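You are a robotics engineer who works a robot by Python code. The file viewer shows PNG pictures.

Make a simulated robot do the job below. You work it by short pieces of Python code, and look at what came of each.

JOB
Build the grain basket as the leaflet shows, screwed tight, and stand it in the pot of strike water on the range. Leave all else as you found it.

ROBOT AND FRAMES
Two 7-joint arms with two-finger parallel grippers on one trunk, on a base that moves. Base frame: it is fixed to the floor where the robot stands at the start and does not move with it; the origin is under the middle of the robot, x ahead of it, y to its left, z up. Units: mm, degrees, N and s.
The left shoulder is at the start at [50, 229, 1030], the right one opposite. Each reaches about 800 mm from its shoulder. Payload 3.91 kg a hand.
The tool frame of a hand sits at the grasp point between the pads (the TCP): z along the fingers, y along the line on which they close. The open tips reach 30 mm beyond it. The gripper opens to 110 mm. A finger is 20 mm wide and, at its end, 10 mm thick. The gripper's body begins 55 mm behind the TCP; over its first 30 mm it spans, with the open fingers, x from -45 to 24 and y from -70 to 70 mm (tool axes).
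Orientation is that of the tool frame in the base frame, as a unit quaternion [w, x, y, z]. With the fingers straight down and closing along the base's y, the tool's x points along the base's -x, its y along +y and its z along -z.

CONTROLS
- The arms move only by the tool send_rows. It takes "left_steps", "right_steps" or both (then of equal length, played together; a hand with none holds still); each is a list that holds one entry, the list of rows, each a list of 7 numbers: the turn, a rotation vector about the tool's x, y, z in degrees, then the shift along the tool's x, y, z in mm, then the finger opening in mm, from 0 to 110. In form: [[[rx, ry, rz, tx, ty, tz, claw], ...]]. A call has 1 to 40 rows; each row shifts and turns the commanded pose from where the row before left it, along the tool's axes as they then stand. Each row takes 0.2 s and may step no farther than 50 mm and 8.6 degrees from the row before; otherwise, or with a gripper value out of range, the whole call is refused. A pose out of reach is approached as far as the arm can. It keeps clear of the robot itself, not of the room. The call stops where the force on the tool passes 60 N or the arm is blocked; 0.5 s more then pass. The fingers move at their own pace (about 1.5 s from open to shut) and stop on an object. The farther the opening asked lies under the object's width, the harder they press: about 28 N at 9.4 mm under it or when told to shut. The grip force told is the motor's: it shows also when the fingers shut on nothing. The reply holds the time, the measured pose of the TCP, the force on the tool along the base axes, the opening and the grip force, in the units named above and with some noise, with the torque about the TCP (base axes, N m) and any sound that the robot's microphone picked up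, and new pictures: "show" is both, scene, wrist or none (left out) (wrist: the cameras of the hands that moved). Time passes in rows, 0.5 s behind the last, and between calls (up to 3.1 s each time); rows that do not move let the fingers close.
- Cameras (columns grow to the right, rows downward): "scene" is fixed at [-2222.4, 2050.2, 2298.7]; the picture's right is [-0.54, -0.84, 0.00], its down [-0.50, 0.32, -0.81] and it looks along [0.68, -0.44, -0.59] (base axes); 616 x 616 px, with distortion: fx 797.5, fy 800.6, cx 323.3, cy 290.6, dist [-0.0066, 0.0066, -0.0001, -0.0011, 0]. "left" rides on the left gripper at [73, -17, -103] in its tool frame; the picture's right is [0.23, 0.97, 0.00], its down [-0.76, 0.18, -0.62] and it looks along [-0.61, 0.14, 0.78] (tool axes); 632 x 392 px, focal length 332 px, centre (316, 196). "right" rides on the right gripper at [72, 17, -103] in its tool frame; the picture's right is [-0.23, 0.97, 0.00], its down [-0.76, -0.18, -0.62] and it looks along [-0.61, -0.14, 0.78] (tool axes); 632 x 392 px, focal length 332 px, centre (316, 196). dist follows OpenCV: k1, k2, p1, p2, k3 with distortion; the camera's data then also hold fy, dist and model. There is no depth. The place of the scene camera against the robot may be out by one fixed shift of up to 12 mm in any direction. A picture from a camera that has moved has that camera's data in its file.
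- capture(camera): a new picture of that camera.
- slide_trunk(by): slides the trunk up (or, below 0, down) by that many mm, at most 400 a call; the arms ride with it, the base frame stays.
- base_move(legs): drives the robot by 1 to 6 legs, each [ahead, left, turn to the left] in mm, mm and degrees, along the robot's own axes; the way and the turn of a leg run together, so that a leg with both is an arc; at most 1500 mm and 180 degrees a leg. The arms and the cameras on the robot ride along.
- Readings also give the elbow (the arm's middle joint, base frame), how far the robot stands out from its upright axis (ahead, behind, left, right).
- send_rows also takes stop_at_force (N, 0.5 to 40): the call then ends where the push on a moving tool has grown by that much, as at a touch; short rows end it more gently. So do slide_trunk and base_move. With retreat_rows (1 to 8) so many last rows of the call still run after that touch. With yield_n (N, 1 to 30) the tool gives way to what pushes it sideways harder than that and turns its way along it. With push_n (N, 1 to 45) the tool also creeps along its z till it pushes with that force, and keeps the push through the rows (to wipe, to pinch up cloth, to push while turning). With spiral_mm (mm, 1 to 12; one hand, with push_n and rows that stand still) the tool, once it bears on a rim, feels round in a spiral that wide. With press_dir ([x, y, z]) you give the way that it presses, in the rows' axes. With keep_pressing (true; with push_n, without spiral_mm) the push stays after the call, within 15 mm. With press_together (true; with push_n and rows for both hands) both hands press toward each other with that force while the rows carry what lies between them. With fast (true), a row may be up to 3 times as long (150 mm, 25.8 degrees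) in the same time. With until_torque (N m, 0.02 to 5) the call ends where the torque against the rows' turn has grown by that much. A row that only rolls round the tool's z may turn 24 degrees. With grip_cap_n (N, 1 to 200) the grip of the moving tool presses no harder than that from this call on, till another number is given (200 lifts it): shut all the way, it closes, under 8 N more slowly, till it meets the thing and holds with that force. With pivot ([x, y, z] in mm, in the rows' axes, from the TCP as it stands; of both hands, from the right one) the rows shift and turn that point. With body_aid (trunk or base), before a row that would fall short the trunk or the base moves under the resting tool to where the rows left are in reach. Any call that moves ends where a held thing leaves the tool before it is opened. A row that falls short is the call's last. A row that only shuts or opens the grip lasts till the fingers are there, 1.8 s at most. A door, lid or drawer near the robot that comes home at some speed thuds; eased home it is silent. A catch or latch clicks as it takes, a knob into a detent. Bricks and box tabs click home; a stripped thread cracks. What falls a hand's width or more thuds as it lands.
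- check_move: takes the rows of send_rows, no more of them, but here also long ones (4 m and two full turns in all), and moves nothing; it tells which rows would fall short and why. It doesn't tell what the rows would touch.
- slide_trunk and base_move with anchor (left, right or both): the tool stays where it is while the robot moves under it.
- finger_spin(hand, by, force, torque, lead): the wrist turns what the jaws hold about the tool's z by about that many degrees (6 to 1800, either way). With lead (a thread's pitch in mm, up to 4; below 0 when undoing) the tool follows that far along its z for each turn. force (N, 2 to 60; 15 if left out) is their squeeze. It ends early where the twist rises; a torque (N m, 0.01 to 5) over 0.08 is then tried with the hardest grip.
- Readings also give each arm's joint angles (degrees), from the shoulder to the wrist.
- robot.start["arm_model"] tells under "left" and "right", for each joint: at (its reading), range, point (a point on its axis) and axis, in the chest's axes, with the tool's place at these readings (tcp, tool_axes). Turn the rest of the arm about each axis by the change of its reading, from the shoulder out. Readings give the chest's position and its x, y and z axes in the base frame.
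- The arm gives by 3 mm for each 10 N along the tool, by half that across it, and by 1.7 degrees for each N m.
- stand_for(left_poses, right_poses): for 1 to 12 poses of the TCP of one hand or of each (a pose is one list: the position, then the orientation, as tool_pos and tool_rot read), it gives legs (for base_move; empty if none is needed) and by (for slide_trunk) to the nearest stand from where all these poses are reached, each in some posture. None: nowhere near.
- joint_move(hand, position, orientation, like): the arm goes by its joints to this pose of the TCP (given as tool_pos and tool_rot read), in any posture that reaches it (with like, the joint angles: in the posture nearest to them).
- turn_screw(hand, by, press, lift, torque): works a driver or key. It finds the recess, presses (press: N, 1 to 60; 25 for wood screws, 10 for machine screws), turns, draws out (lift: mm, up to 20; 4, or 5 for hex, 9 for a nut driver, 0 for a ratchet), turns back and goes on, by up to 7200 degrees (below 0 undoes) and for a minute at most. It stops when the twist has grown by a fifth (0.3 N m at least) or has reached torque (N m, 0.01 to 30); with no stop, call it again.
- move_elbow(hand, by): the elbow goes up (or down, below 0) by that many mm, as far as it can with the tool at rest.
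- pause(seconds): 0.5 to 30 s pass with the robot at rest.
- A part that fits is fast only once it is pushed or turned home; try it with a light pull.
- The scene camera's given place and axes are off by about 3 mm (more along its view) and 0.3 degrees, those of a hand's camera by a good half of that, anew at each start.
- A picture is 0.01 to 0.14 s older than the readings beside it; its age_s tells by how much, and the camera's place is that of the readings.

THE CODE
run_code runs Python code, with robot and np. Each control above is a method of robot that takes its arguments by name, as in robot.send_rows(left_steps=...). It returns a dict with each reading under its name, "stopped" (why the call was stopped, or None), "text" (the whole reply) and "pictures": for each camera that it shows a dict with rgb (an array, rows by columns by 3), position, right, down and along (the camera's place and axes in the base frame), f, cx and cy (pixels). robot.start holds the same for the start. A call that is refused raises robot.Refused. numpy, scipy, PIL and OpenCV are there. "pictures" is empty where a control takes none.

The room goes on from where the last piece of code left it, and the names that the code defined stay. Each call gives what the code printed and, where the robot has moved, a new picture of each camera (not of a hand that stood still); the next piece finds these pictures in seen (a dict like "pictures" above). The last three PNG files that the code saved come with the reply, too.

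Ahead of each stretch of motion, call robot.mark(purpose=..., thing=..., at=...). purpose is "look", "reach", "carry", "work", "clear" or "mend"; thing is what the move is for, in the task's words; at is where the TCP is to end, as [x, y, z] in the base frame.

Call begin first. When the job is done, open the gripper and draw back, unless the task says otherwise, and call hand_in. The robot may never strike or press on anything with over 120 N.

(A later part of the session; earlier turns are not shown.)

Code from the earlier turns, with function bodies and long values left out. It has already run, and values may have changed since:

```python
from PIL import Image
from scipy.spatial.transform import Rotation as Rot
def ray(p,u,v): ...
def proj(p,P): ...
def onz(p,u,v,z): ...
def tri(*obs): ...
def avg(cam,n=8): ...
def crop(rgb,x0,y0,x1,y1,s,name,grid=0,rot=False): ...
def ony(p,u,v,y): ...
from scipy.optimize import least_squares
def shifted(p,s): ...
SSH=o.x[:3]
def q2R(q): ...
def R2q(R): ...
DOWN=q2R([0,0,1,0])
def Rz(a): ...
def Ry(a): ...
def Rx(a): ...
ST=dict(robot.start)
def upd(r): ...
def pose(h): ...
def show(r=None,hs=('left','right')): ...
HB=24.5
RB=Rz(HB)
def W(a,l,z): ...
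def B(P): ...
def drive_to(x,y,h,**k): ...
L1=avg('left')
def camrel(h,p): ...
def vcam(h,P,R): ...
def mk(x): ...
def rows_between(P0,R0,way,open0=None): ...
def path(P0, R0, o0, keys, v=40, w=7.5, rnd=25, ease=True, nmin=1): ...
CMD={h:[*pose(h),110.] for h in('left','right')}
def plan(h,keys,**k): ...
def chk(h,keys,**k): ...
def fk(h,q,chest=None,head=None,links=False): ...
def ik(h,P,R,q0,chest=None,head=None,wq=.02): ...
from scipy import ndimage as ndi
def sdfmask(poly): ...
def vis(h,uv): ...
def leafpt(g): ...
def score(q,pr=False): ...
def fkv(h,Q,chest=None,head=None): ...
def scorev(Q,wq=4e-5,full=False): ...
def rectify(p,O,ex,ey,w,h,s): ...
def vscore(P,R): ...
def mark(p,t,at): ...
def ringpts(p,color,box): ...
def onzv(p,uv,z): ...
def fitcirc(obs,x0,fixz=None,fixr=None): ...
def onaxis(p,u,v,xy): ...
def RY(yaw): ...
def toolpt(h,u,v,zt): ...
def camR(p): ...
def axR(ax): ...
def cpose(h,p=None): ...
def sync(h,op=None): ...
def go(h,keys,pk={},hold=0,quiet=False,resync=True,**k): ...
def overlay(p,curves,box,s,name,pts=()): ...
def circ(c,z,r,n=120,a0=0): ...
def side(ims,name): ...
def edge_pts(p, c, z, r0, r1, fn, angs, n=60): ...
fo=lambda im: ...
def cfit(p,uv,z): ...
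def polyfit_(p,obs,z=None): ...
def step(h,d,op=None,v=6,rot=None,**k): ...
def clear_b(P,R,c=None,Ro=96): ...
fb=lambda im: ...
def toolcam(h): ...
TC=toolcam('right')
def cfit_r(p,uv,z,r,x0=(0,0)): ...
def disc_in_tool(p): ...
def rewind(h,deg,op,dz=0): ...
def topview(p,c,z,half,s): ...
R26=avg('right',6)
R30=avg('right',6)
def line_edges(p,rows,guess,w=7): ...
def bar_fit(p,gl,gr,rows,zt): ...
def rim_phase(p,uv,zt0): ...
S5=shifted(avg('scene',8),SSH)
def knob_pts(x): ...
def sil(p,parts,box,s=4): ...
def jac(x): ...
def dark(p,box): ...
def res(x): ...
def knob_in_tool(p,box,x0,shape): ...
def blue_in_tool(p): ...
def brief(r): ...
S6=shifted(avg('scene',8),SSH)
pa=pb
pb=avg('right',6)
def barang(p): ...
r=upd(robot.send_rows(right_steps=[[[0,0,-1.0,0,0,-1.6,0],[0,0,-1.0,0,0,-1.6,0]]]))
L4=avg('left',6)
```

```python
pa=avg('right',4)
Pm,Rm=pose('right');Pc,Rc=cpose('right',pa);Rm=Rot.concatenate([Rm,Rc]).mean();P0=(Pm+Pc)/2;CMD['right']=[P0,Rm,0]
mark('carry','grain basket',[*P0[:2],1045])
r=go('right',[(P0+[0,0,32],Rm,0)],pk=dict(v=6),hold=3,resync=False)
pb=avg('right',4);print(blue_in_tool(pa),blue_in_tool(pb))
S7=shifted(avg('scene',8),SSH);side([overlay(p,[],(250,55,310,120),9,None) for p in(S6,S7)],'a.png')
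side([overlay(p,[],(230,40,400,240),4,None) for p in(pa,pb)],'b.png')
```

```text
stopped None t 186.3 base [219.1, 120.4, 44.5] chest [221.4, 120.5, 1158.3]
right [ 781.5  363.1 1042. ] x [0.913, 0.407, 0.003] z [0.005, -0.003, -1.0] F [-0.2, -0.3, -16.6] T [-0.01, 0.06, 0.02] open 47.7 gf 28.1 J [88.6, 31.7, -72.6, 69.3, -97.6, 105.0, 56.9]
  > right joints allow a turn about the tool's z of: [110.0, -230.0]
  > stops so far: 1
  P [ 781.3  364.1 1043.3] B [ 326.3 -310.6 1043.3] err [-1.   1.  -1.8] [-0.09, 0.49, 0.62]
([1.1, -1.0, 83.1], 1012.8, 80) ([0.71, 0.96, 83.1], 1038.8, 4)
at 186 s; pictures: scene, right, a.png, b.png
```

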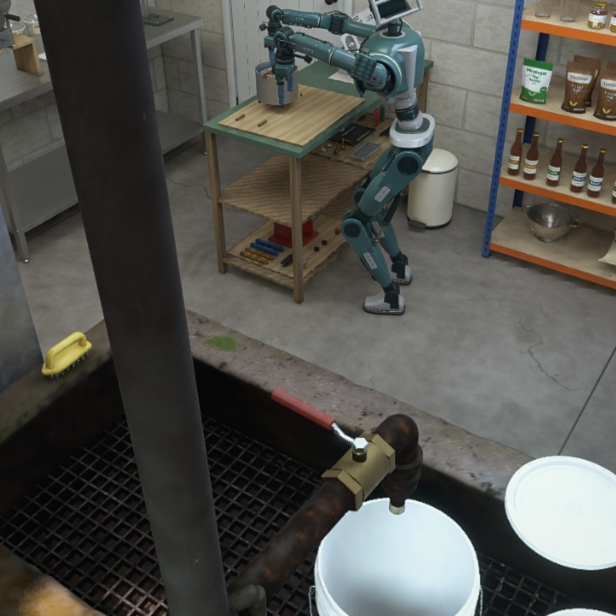

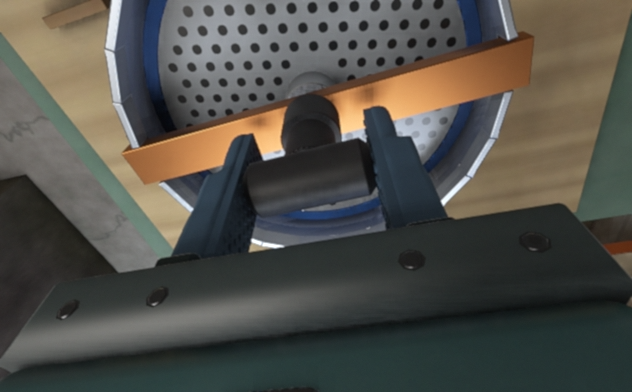

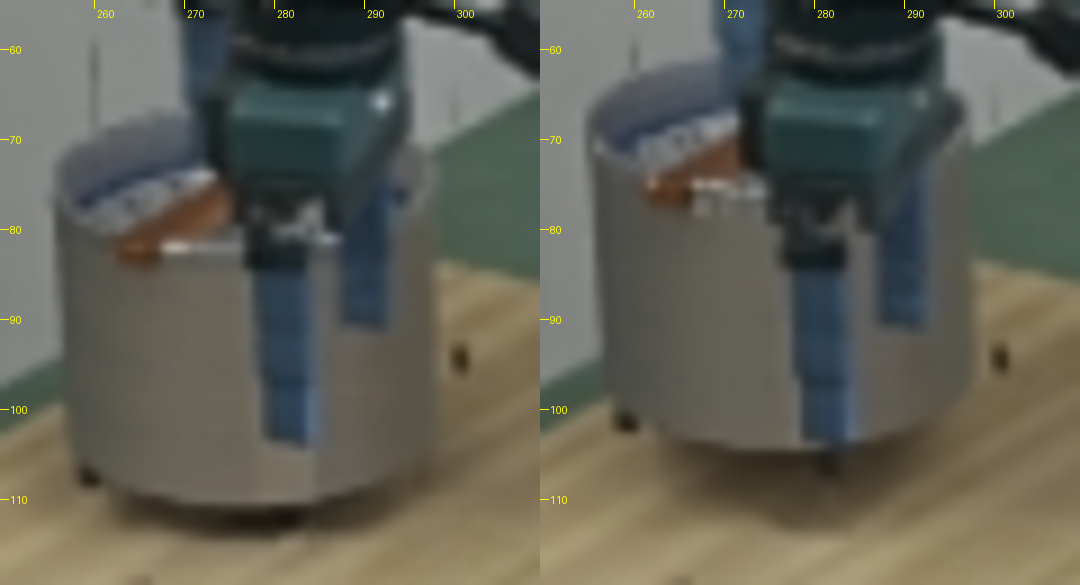

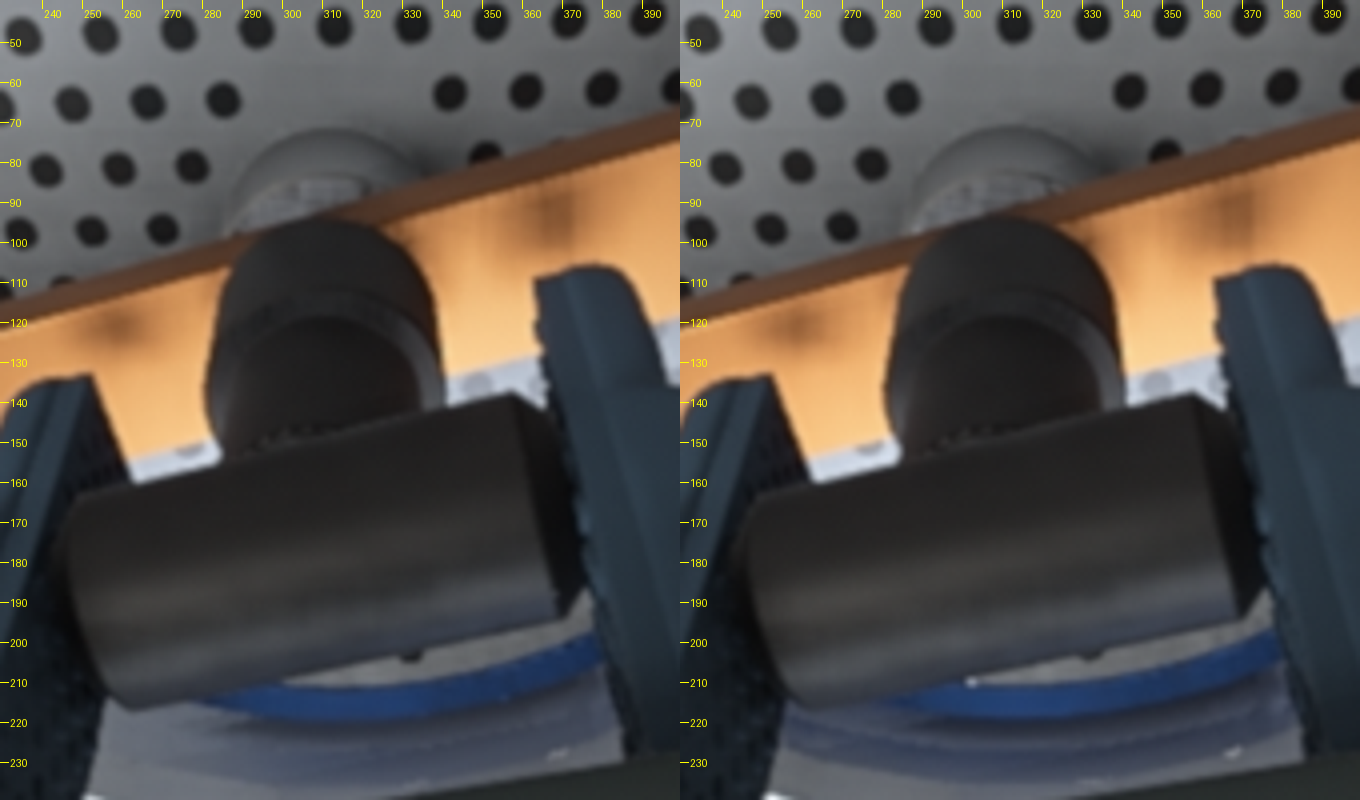

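```python
def Lc(x,y,z):
    b=ST['robot x, y, heading'];return np.array([b[0],b[1],0])+Rz(b[2]).apply([x,y,z])
def Lr(): return Rz(ST['robot x, y, heading'][2])
print(Lr().inv().apply(pose('right')[0]-Lc(0,0,0)),Lr().inv().apply(pose('left')[0]-Lc(0,0,0)))
sync('left',110)
Rr=CMD['right'][1]
for p in((420,-150,1180),(420,-150,1230),(450,-200,1230),(380,-200,1230),(450,-100,1260),(420,-200,1280)):
    print(p,end=' ');chk('right',[(CMD['right'][0]+[0,0,40],Rr,0),(Lc(*p),Rr,0)],v=25)
tg=np.array([W(425,1600,950),W(425,1600,1250),W(150,1600,1200),W(700,1900,1250)])
for p,yaw,pit in(((330,330,1380),20,33),((380,330,1330),20,35),((400,300,1330),15,36),((400,350,1300),25,36)):
    R=Lr()*Rz(yaw)*Ry(-pit)*DOWN;print(p,proj(vcam('left',Lc(*p),R),tg).round().tolist(),end=' ');chk('left',[(Lc(*p),R,110)])
```

```text
[ 571.2 -221.1 1042. ] [ 349.   442.3 1176.1]
(420, -150, 1180) 11 every row is in reach
(420, -150, 1230) 12 every row is in reach
(450, -200, 1230) 11 every row is in reach
(380, -200, 1230) 13 every row is in reach
(450, -100, 1260) 13 every row is in reach
(420, -200, 1280) 13 every row is in reach
(330, 330, 1380) [[433.0, 223.0], [432.0, 286.0], [497.0, 277.0], [404.0, 290.0]] 7 every row is in reach
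(380, 330, 1330) [[443.0, 222.0], [441.0, 287.0], [510.0, 280.0], [411.0, 288.0]] 7 every row is in reach
(400, 300, 1330) [[483.0, 219.0], [483.0, 286.0], [560.0, 279.0], [450.0, 288.0]] 7 every row is in reach
(400, 350, 1300) [[415.0, 220.0], [411.0, 284.0], [477.0, 279.0], [382.0, 285.0]] 7 every row is in reach
at 186 s; pictures: scene
```

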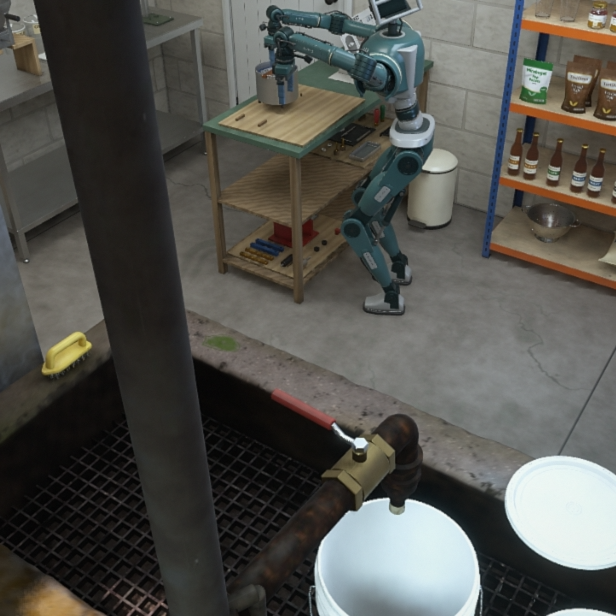

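```python
def go2(kl,kr,pl={},pr={},**k):
    _,wl=plan('left',kl,**pl);_,wr=plan('right',kr,**pr);n=max(len(wl),len(wr))
    pad=lambda w:w+[w[-1]]*(n-len(w))
    L=rows_between(*CMD['left'][:2],pad(wl));Rr_=rows_between(*CMD['right'][:2],pad(wr))
    print(robot.check_move(left_steps=[L],right_steps=[Rr_])['text'])
    r=upd(robot.send_rows(left_steps=[L],right_steps=[Rr_],**k));CMD['left']=list(wl[-1]);CMD['right']=list(wr[-1]);show(r);return r
Rl=Lr()*Rz(-12)*Ry(-48)*DOWN;Pl=Lc(420,320,1330);Pr=Lc(420,-170,1230)
chk('left',[(Pl,Rl,110)])
mark('carry','grain basket',Pr)
r=go2([(Pl,Rl,110)],[(CMD['right'][0]+[0,0,40],Rr,0),(Pr,Rr,0)],pl=dict(v=25,w=5),pr=dict(v=22))
pc=avg('right',3);side([overlay(p,[],(230,40,400,240),4,None) for p in(pb,pc)],'b.png')
```

```text
8 every row is in reach
every row is in reach
stopped None t 189.9 base [219.1, 120.4, 44.5] chest [221.0, 120.4, 1157.9]
left [ 291.   641.8 1330.3] x [-0.565, -0.358, -0.743] z [0.625, 0.403, -0.669] F [-0.6, -0.3, 0.6] T [0.01, -0.02, -0.05] open 109.9 gf 0.0 J [7.8, 120.7, 32.0, 107.3, 117.3, -68.1, 21.8]
right [ 637.8  292.7 1228.2] x [0.913, 0.409, 0.005] z [0.006, -0.001, -1.0] F [0.5, -0.4, -15.8] T [-0.01, 0.04, 0.0] open 47.5 gf 28.1 J [130.5, 37.0, -97.3, 91.5, -57.3, 106.2, 77.6]
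  > left joints allow a turn about the tool's z of: [200.0, -170.0]
  > right joints allow a turn about the tool's z of: [120.0, -250.0]
  > stops so far: 1
at 190 s; pictures: scene, right, left, b.png
```

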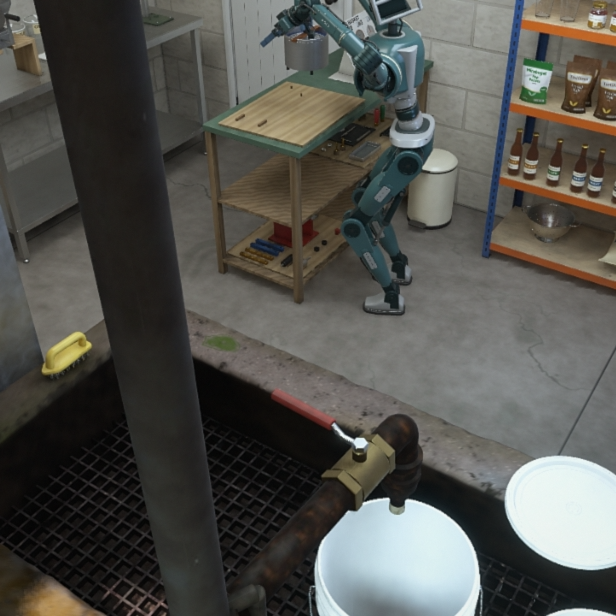

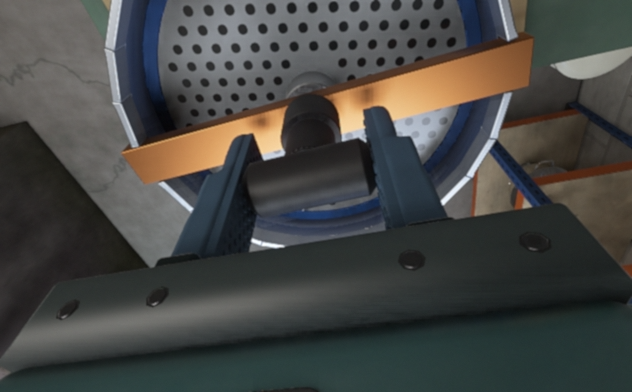

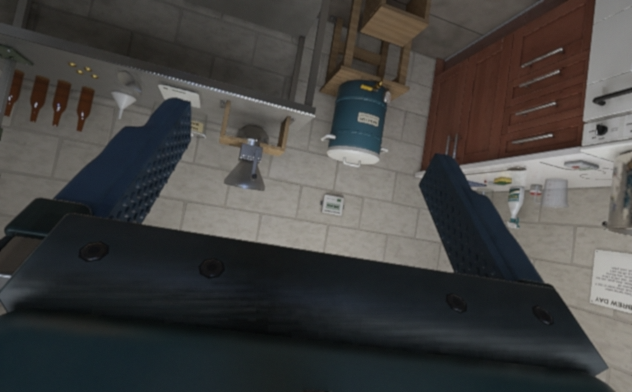

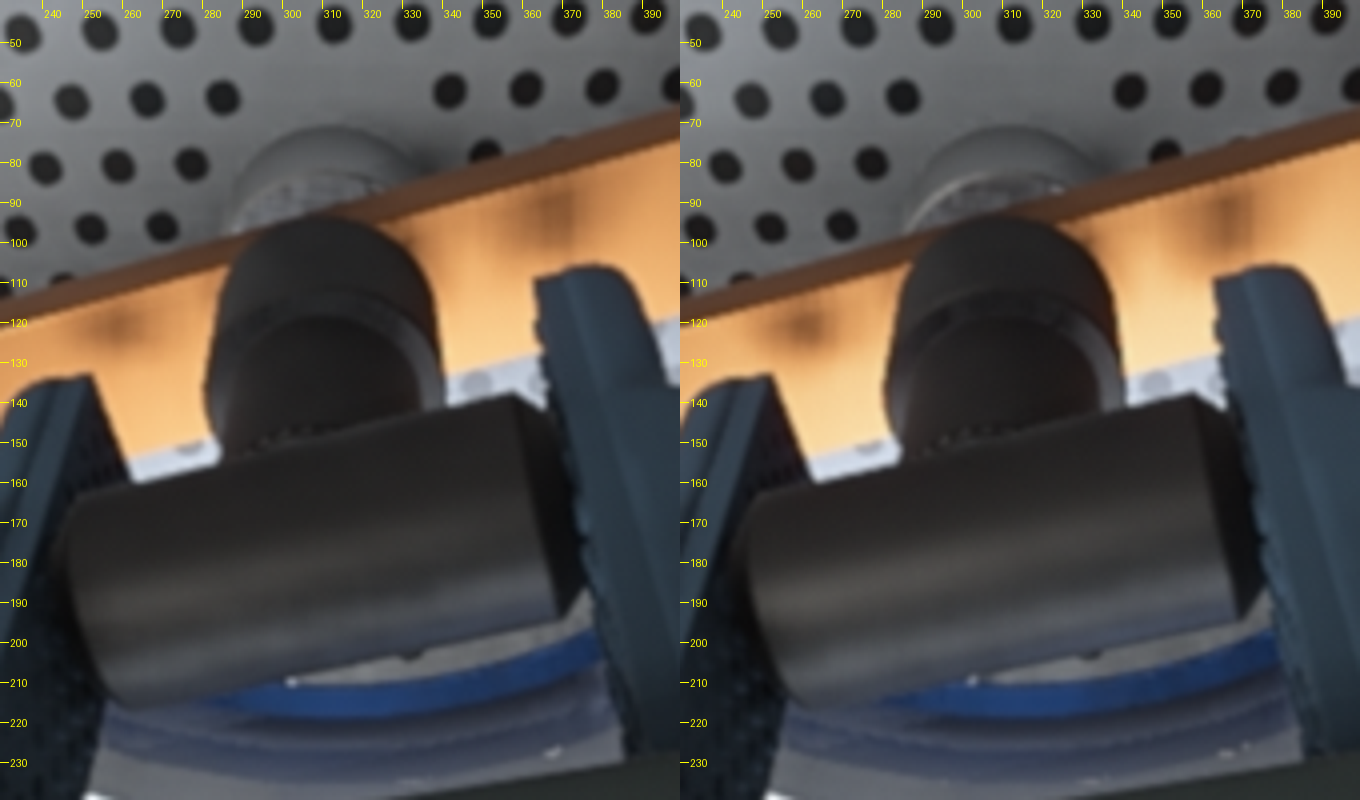

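```python
L5=avg('left',6)
def legs_to(wps):
    x0,y0,h0=ST['robot x, y, heading'];legs=[];pts=[]
    for a,l,hd in wps:
        x,y,_=W(a,l,0);h=hd+HB
        d=Rz(-h0).apply([x-x0,y-y0,0])[:2];th=(h-h0+180)%360-180;t=np.radians(th)
        Vf=lambda t:np.eye(2) if abs(t)<1e-4 else np.array([[np.sin(t),-(1-np.cos(t))],[1-np.cos(t),np.sin(t)]])/t
        d=np.linalg.solve(Vf(t),d);legs.append([float(d[0]),float(d[1]),float(th)])
        for s in np.linspace(0,1,15): pts.append(B(np.array([x0,y0,0])+Rz(h0).apply([*(Vf(t*s)@d*s),0]))[:2])
        x0,y0,h0=x,y,h
    pts=np.array(pts)
    db=np.hypot(np.maximum(np.maximum(-pts[:,0],pts[:,0]-507),0),np.maximum(pts[:,1],0));ds=np.hypot(np.maximum(pts[:,0]+87,0),np.maximum(1038-pts[:,1],0))
    print(np.round(legs).tolist(),'bench',db.min().round(),'sink',ds.min().round());return legs
legs=legs_to([(-400,60,48),(-130,480,66)])
mark('carry','grain basket',W(196,795,1230))
r=upd(robot.base_move(legs=legs));show(r);print(B(ST['chest position']))
sync('left');sync('right')
L6=avg('left',8);crop(L6['rgb'],0,0,632,300,2,'a.png',0,rot=True)
```

```text
[[108.0, 365.0, 28.0], [501.0, 2.0, 18.0]] bench 286.0 sink 558.0
stopped None t 211.5 base [42.0, 904.6, 89.9] chest [41.4, 905.1, 1156.7]
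left [-280.3 1319.6 1328.5] x [-0.14, -0.656, -0.742] z [0.15, 0.726, -0.671] F [0.3, 0.5, -0.5] T [-0.03, 0.04, 0.01] open 109.9 gf 0.1 J [7.7, 120.8, 32.0, 107.3, 117.4, -68.1, 21.8]
right [ 212.1 1323.2 1228.1] x [0.351, 0.937, 0.006] z [0.004, 0.005, -1.0] F [0.7, 0.0, -16.2] T [-0.06, 0.01, -0.02] open 47.3 gf 28.0 J [130.5, 37.0, -97.3, 91.4, -57.3, 106.2, 77.6]
  > stops so far: 1
[-122.6  488.5 1156.7]
at 211 s; pictures: scene, right, left, a.png
```

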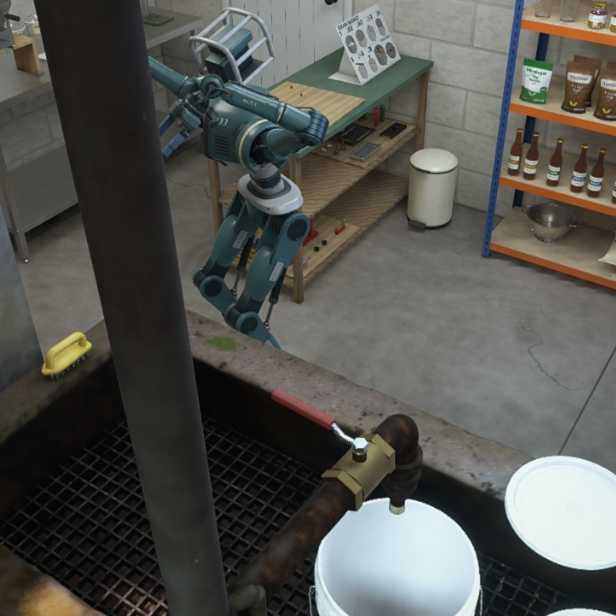

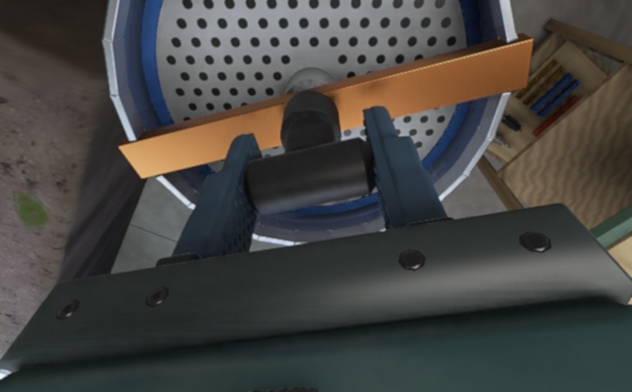

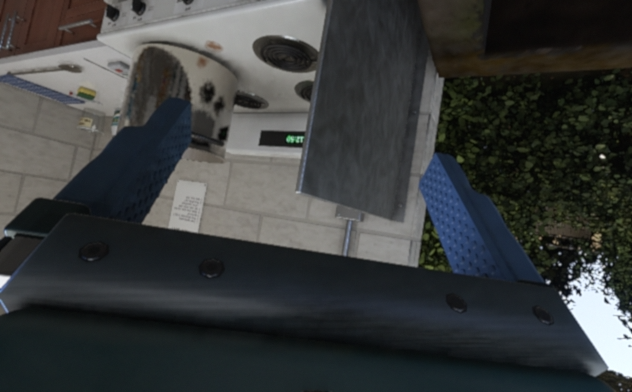

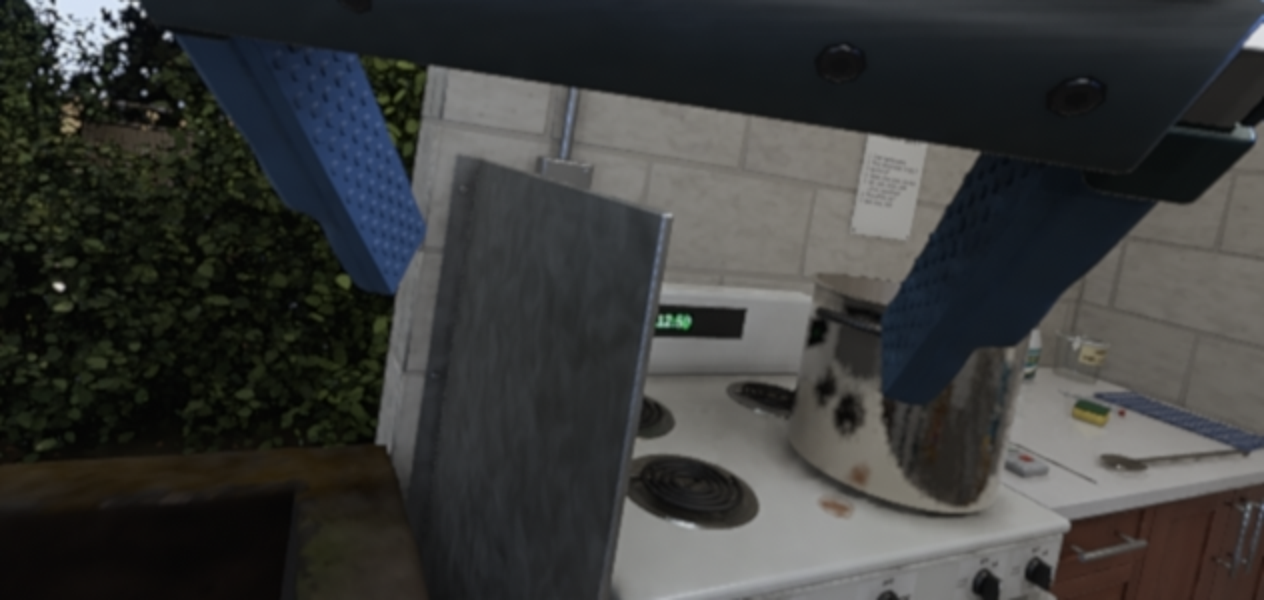

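```python
crop(L6['rgb'],90,0,340,240,5,'a.png',20)
crop(L5['rgb'],560,100,632,320,6,'b.png',10)
pd_=avg('right',4);side([overlay(p,[],(100,20,540,250),2,None) for p in(pc,)]+[],'c.png')
im=Image.new('RGB',(880,920));im.paste(overlay(pc,[],(100,20,540,250),2,None),(0,0));im.paste(overlay(pd_,[],(100,20,540,250),2,None),(0,460));im.save('c.png')
```

```text
at 211 s; pictures: a.png, b.png, c.png
```

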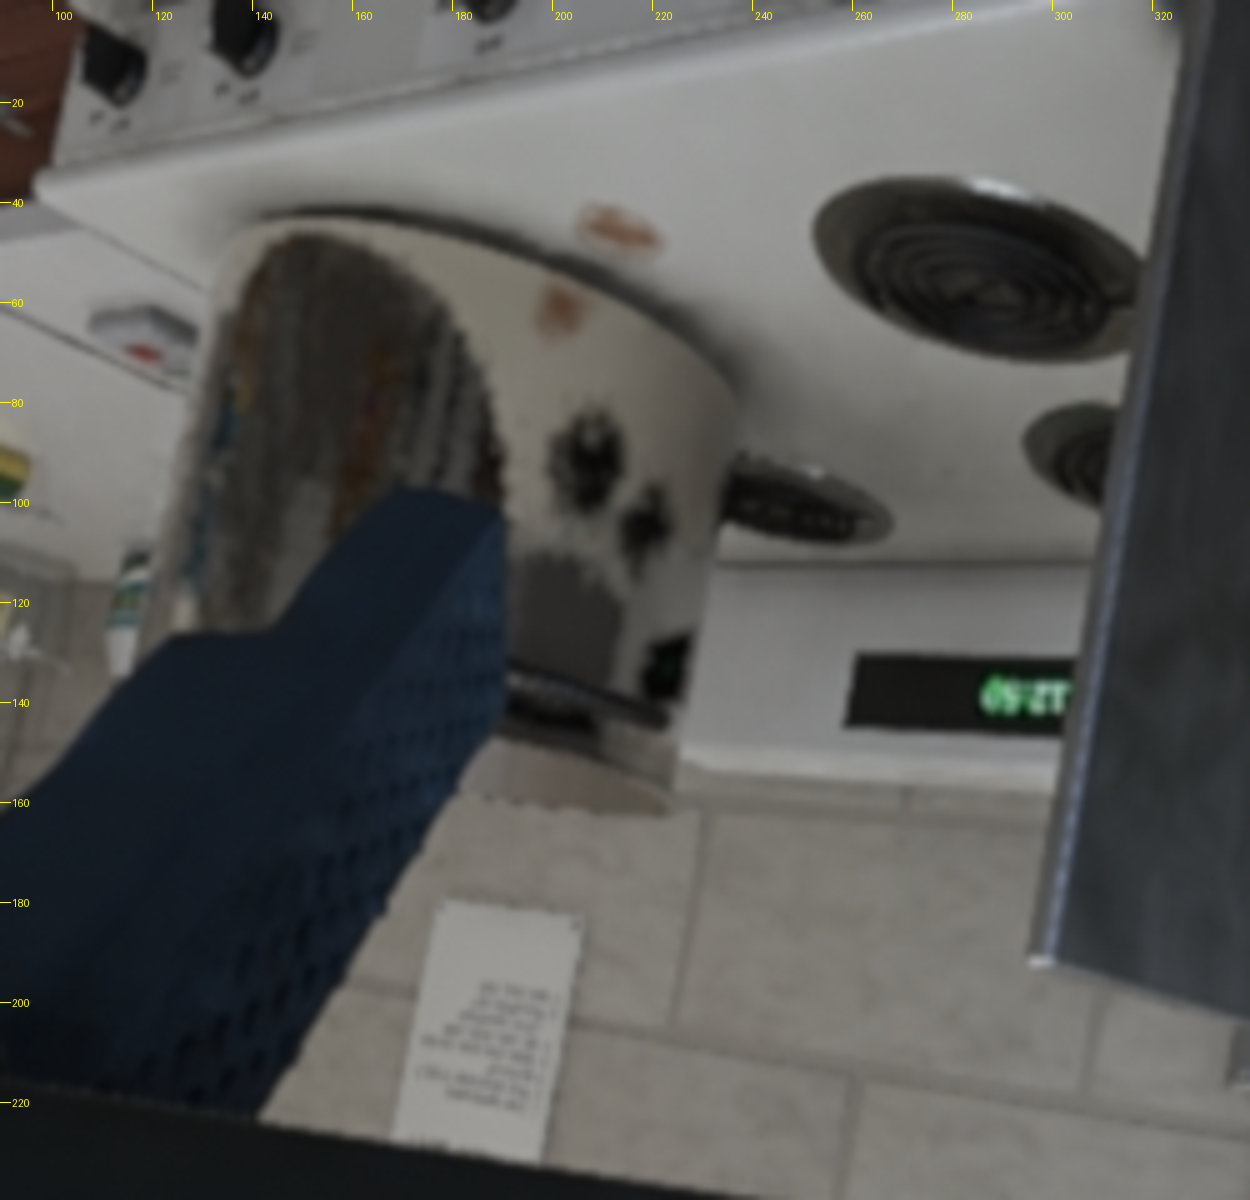

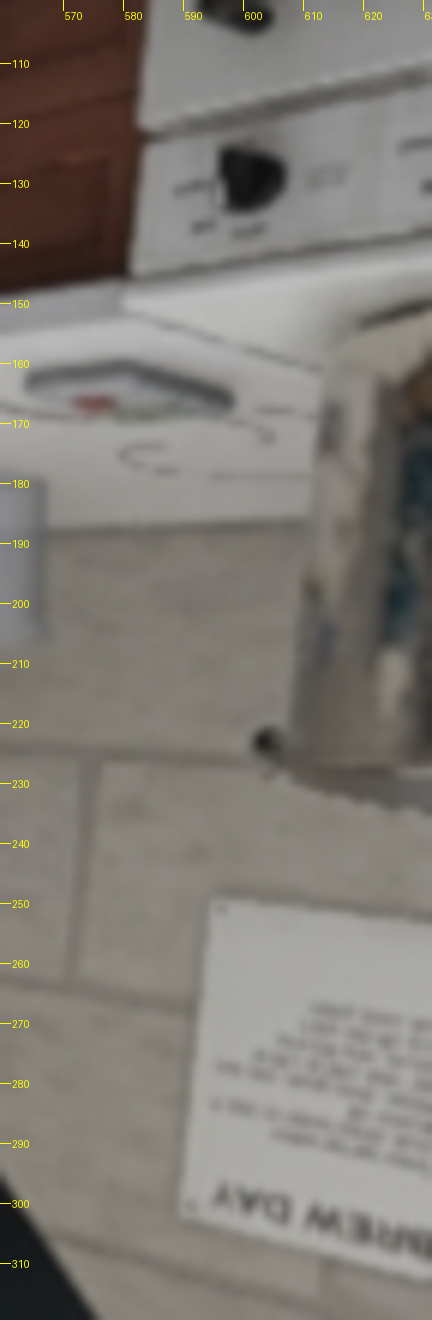

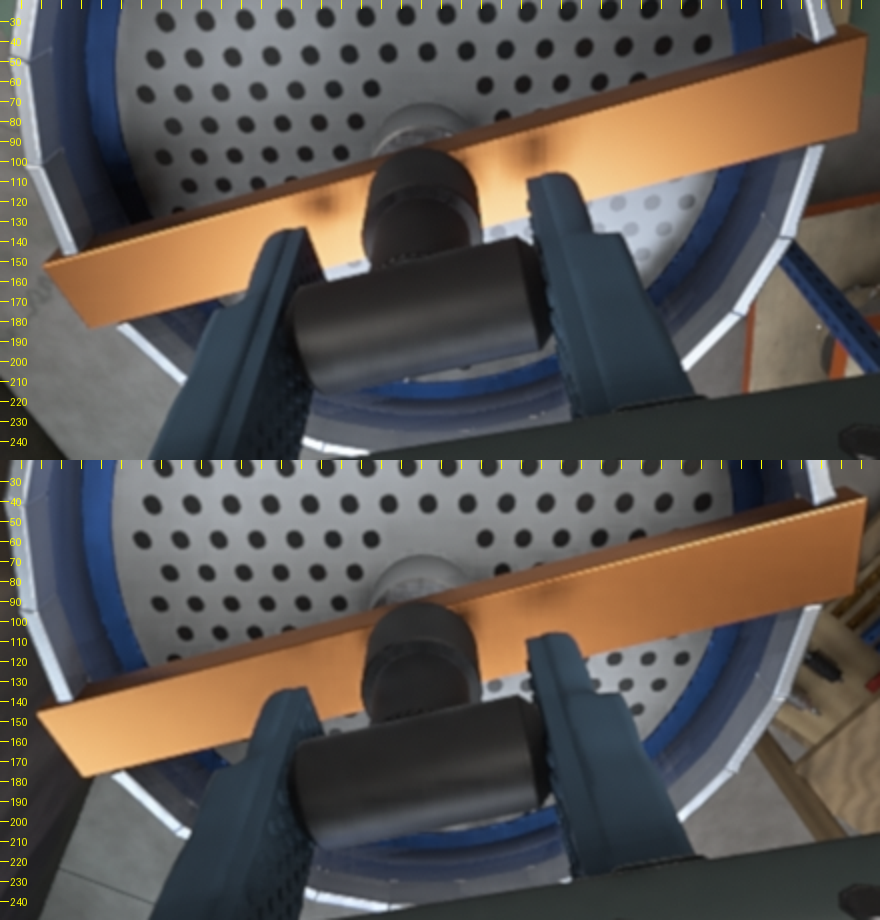

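```python
for n,a,b in(('corner',(96,37),(580,148.5)),('knob',(112,13),(601,129)),('notice',(177,179.5),(594.5,249)),('timer',(118.5,70),(575,166.7))):
    X,e_=tri((L6,*a),(L5,*b));print(n,B(X),e_)
def potres(x):
    c=x[:2];R_,z0,z1=x[2:5];r=[]
    def dcurve(p,C,pts):
        uv=proj(p,C);return [np.min(np.linalg.norm(uv-np.array(q),axis=1)) for q in pts]
    for p,sils,bot,top in((L6,[(133,49),(117.5,127),(237.5,82),(224.3,158)],[(142,43.5),(160,43),(180,46.5),(200,53.5),(220,64),(232,73)],[(188,146),(205,149.3),(220,155),(186,159.7),(205,161.5),(220,162)]),(L5,[(613.5,160),(607.3,226)],[(620,154),(630,152)],[(620,227.5),(630,227.3),(620,232.5),(630,234)])):
        for q in sils:
            o,d=ray(p,*q);n=np.array([-d[1],d[0]]);n/=np.linalg.norm(n);r.append((abs((c-o[:2])@n)-R_)/3)
        r+=dcurve(p,circ(c,z0,R_,1500),bot)+dcurve(p,circ(c,z1,R_,1500),top)
    return np.array(r)
o=least_squares(potres,[*W(620,1600,0)[:2],160,930,1200],diff_step=1e-4,x_scale=5);POT=o.x;print(o.x,B([*o.x[:2],0]),np.abs(o.fun).max())
overlay(L6,[(circ(POT,POT[3],POT[2]),(0,255,0)),(circ(POT,POT[4],POT[2]),(0,255,0))],(90,0,340,240),4,'a.png')
for z in(915,): print('cooktop front',B(onz(L6,96,37,z)),B(onz(L6,290,5,z)),'back',B(onz(L6,235,112.5,z)),B(onz(L6,305,112.5,z)))
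def onl(p,u,v,l):
    o,d=ray(p,u,v);ob=B(o);db=RB.inv().apply(d);return ob+db*(l-ob[1])/db[1]
for l in(1330,1400,1450): print('shield front top',onl(L6,298,192,l),onl(L6,327,0,l))
print('L4',[onl(L4,517,158,l) for l in(1400,)],B(onz(L4,519,155,0)))
print(B(pose('left')[0]),B(ST['left_elbow']),B(pose('right')[0]))
```

```text
corner [ 804.1 1400.9  903.3] [2.7, 2.7]
knob [ 732.2 1394.3  842.5] [2.2, 2.2]
notice [1151.3 2066.5 1249.4] [1.9, 1.9]
timer [ 921.  1546.5  929.7] [0.2, 0.2]
[ 255.9 2219.1  160.8  927.3 1193.8] [ 617.5 1595.3    0. ] 1.8846326892532836
cooktop front [ 781.8 1390.4  915. ] [ 108.1 1409.9  915. ] back [ 782.4 2006.8  915. ] [ 412.  2014.1  915. ]
shield front top [ -35.7 1330.  1304. ] [ -28.3 1330.   984.4]
shield front top [   6.9 1400.  1297.8] [  15.5 1400.   927.4]
shield front top [  37.3 1450.  1293.3] [  46.8 1450.   886.7]
L4 [array([  -1.7, 1400. ,   -6.2])] [ -17.4 1388.     0. ]
[-243.5  999.1 1328.5] [-548.8  729.6 1325. ] [ 206.1  798.2 1228.1]
at 211 s; pictures: a.png
```

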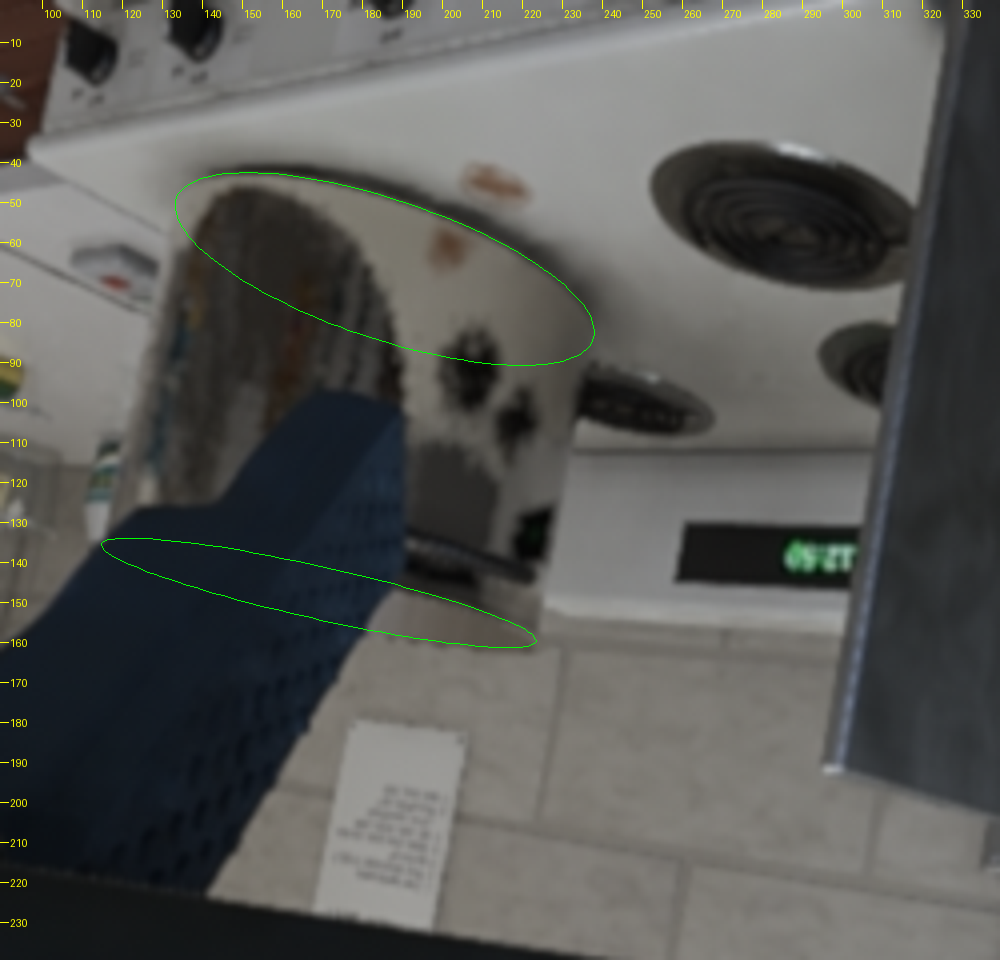

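```python
def box(a0,a1,l0,l1,z0,z1):
    c=[(a0,l0),(a1,l0),(a1,l1),(a0,l1),(a0,l0)]
    return [np.array([W(a,l,z) for a,l in c]) for z in(z0,z1)]+[np.array([W(a,l,z0),W(a,l,z1)]) for a,l in c[:4]]
hood=[(C,(0,255,0)) for C in box(40,800,1570,2060,1650,1800)]
side([overlay(L5,hood,(500,150,632,392),4,None),overlay(L6,hood,(0,150,632,392),1,None)],'a.png')
PCt=POT[:2]
qr=np.array(ST['right_joint angles']);hd0=ST['robot x, y, heading'][2];Rloc=Rz(-hd0)*pose('right')[1]
for hd in(95,105,115,125):
  for a in(330,400,470):
    c=W(a,1040,1280);Rw=Rz(HB+hd)*Rloc;loc=Rz(-HB-hd).apply(np.array([*PCt,0])-[c[0],c[1],0])
    q1,e1=ik('right',np.array([*PCt,1435]),Rw,qr+[0,0,0,0,0,-15,0],c,HB+hd);q2,e2=ik('right',np.array([*PCt,1128]),Rw,q1,c,HB+hd)
    print(hd,a,loc[:2].round(),q1,round(e1,1),q2,round(e2,1))
print(ST['trunk travel left (down, up)'])
```

```text
95 330 [ 528. -335.] [ 137.8   20.4 -139.9   31.4  -44.   114.    21.4] 0.1 [ 127.4   39.5 -146.    80.9  -55.5   68.5   41. ] 0.0
95 400 [ 534. -265.] [ 136.3   16.5 -130.2   34.2  -46.7  114.    31.5] 0.1 [ 123.1   34.5 -137.5   82.2  -58.1   69.7   50.8] 0.0
95 470 [ 540. -195.] [ 134.7    8.  -130.5   29.9  -41.8  114.    36.6] 0.1 [ 122.6   24.3 -137.9   80.3  -52.6   67.1   55.9] 0.0
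105 330 [ 462. -421.] [ 149.3   37.6 -138.6   50.   -53.5  114.    20.9] 0.0 [ 135.3   60.2 -146.    91.3  -69.3   75.6   38.3] 0.0
105 400 [ 480. -354.] [ 145.1   33.9 -128.9   52.7  -53.8  114.    31.4] 0.0 [ 128.6   53.5 -138.    93.2  -68.6   74.5   47.8] 0.0
105 470 [ 498. -286.] [ 140.4   27.7 -121.2   51.1  -53.5  114.    39.3] 0.0 [ 122.3   45.6 -130.1   92.   -68.1   74.4   56.1] 0.0
115 330 [ 382. -495.] [ 165.9   51.6 -146.    64.3  -60.6  114.    18.4] 15.6 [ 149.2   85.1 -146.    99.2  -85.6   92.2   32.3] 0.0
115 400 [ 411. -432.] [ 160.5   44.6 -143.1   64.1  -53.4  114.    25.2] 0.0 [ 142.6   72.7 -146.   102.   -77.8   82.5   41.9] 0.0
115 470 [ 441. -368.] [ 152.3   40.6 -131.1   63.9  -53.4  114.    34.7] 0.0 [ 135.3   60.8 -142.1  101.9  -72.1   75.9   49.6] 0.0
125 330 [ 290. -554.] [ 169.    58.2 -146.    58.8  -71.3  114.     7.2] 83.4 [ 148.9  109.5 -125.9  104.6 -102.1  114.    18.9] 0.0
125 400 [ 330. -497.] [ 169.    54.8 -146.    68.6  -62.1  114.    20.3] 50.4 [ 156.4  101.4 -140.8  108.7  -95.6  107.4   32.2] 0.0
125 470 [ 370. -439.] [ 169.    49.8 -146.    73.5  -54.3  114.    28.4] 9.0 [ 149.6   84.4 -146.   109.7  -84.6   91.5   43.2] 0.0
[-378.0, 125.0]
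at 211 s; pictures: a.png
```

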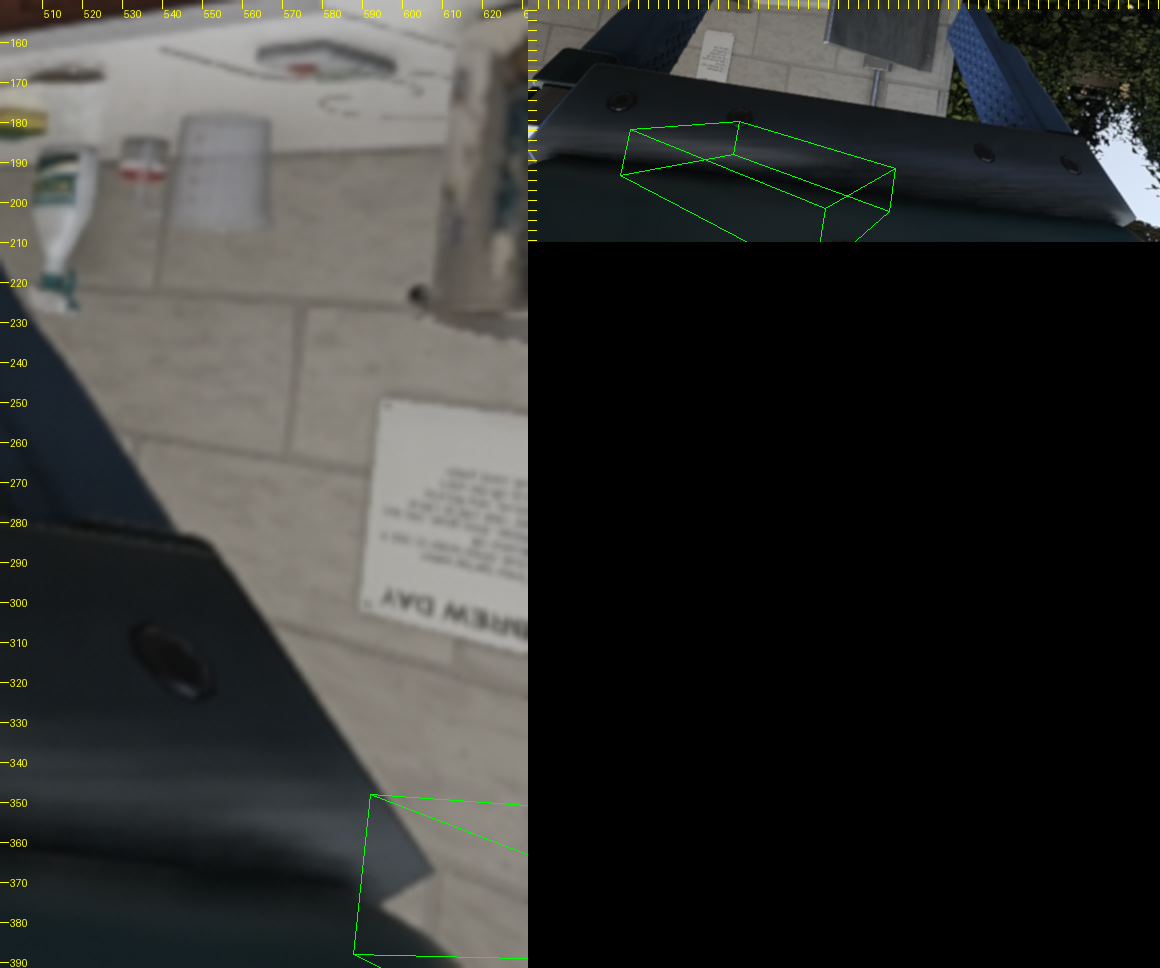

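```python
Rr=CMD['right'][1]
for p in((498,-286),(480,-300),(510,-240),(460,-340),(440,-370)):
    for z in(1310,1335):
        print(p,z,end=' ');chk('right',[(Lc(*p,z),Rr,0),(Lc(*p,1000),Rr,0)],v=20,rnd=1)
print(robot.stand_for(right_poses=[[*map(float,PCt),z,*R2q(Rz(40)*Rr)] for z in(1430,1280,1128)])['text'])
```

```text
(498, -286) 1310 25 every row is in reach
(498, -286) 1335 27 every row is in reach
(480, -300) 1310 25 every row is in reach
(480, -300) 1335 27 every row is in reach
(510, -240) 1310 24 every row is in reach
(510, -240) 1335 26 every row is in reach
(460, -340) 1310 27 every row is in reach
(460, -340) 1335 29 every row is in reach
(440, -370) 1310 28 every row is in reach
(440, -370) 1335 30 every row is in reach
legs: [[750.0, -375.0, 0.0], [0.0, 0.0, 90.0]]
by: 100.0
at 211 s; pictures: scene
```

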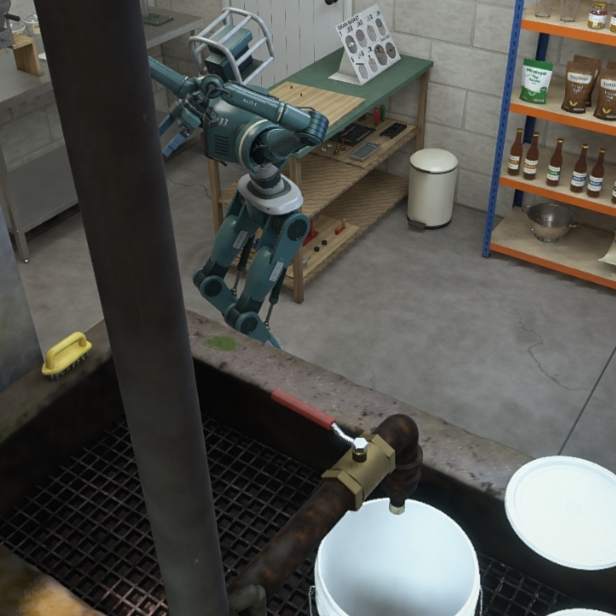

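```python
mark('carry','grain basket',[*PCt,1440])
r=upd(robot.slide_trunk(by=120));show(r)
Pm,Rm=pose('right');Pc,Rc=cpose('right');CMD['right']=[(Pm+Pc)/2,Rr,0]
r=go('right',[(Lc(495,-314,1440),Rr,0)],pk=dict(v=20),resync=False)
pe=avg('right',3)
```

```text
stopped None t 213.5 base [42.0, 904.9, 89.9] chest [41.9, 904.4, 1278.0]
left [-280.  1319.9 1448.8] x [-0.14, -0.657, -0.741] z [0.148, 0.726, -0.672] F [-0.3, 0.3, 0.0] T [0.0, -0.03, -0.01] open 109.9 gf 0.1 J [7.6, 120.7, 32.0, 107.3, 117.3, -68.0, 21.9]
right [ 213.2 1324.4 1347.4] x [0.351, 0.937, 0.003] z [0.003, 0.002, -1.0] F [-0.2, 0.2, -16.6] T [-0.04, -0.01, 0.0] open 47.3 gf 27.4 J [130.4, 37.1, -97.3, 91.6, -57.3, 106.1, 77.6]
  > stops so far: 1
stopped None t 216.7 base [42.0, 904.9, 89.9] chest [43.2, 904.8, 1280.3]
right [ 356.5 1400.6 1440.3] x [0.351, 0.937, 0.006] z [0.001, 0.006, -1.0] F [0.2, 0.9, -17.5] T [-0.05, 0.0, -0.01] open 47.3 gf 27.4 J [141.5, 29.0, -123.6, 48.6, -54.2, 115.4, 35.0]
  > right joints allow a turn about the tool's z of: [140.0, -200.0]
  > stops so far: 1
  P [ 356.1 1400.7 1439.7] B [ 369.3  809.  1439.7] err [-0.7  1.4 -0.3] [-0.06, -0.05, 0.0]
at 217 s; pictures: scene, right, left
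```

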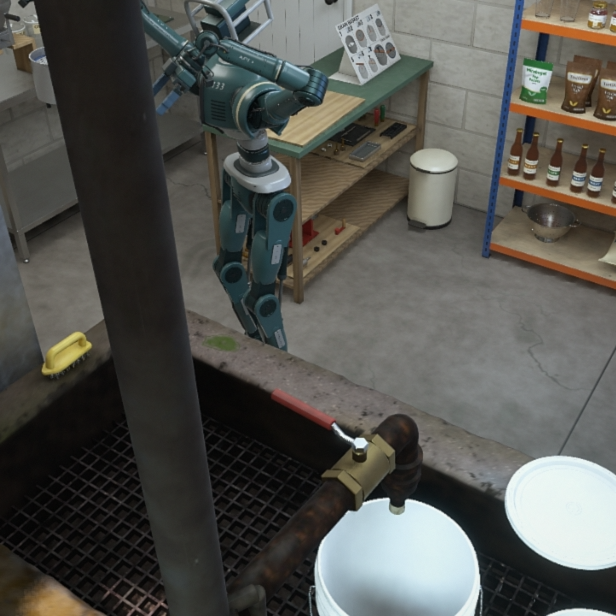

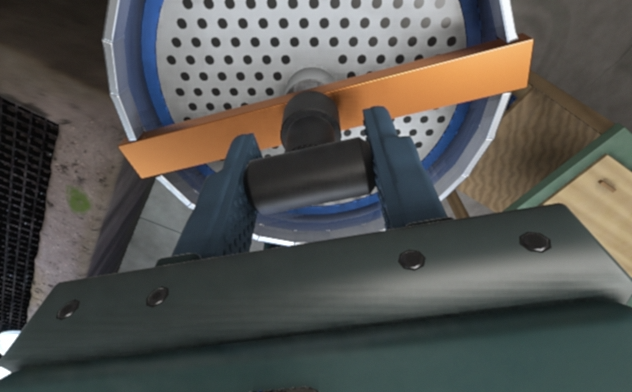

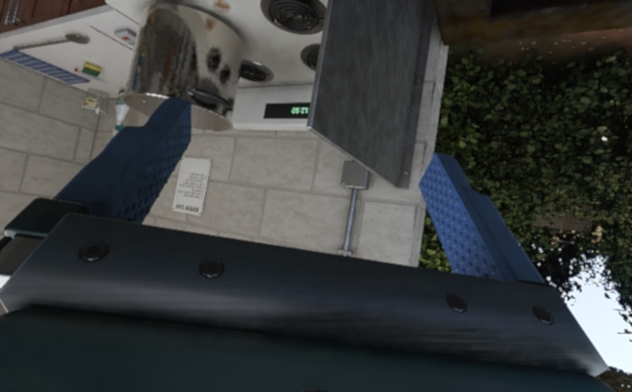

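```python
L7=avg('left',12)
overlay(L7,[(circ(POT,POT[3],POT[2]),(0,255,0)),(circ(POT,POT[4],POT[2]),(0,255,0))],(95,0,265,150),7,'a.png')
im1=rectify(L7,W(880,2066,1520),RB.apply([1,0,0]),np.array([0,0,-1.]),300,300,2);im2=rectify(L5,W(880,2066,1520),RB.apply([1,0,0]),np.array([0,0,-1.]),300,300,2)
side([Image.fromarray(im1),Image.fromarray(im2)],'b.png')
```

```text
at 217 s; pictures: a.png, b.png
```

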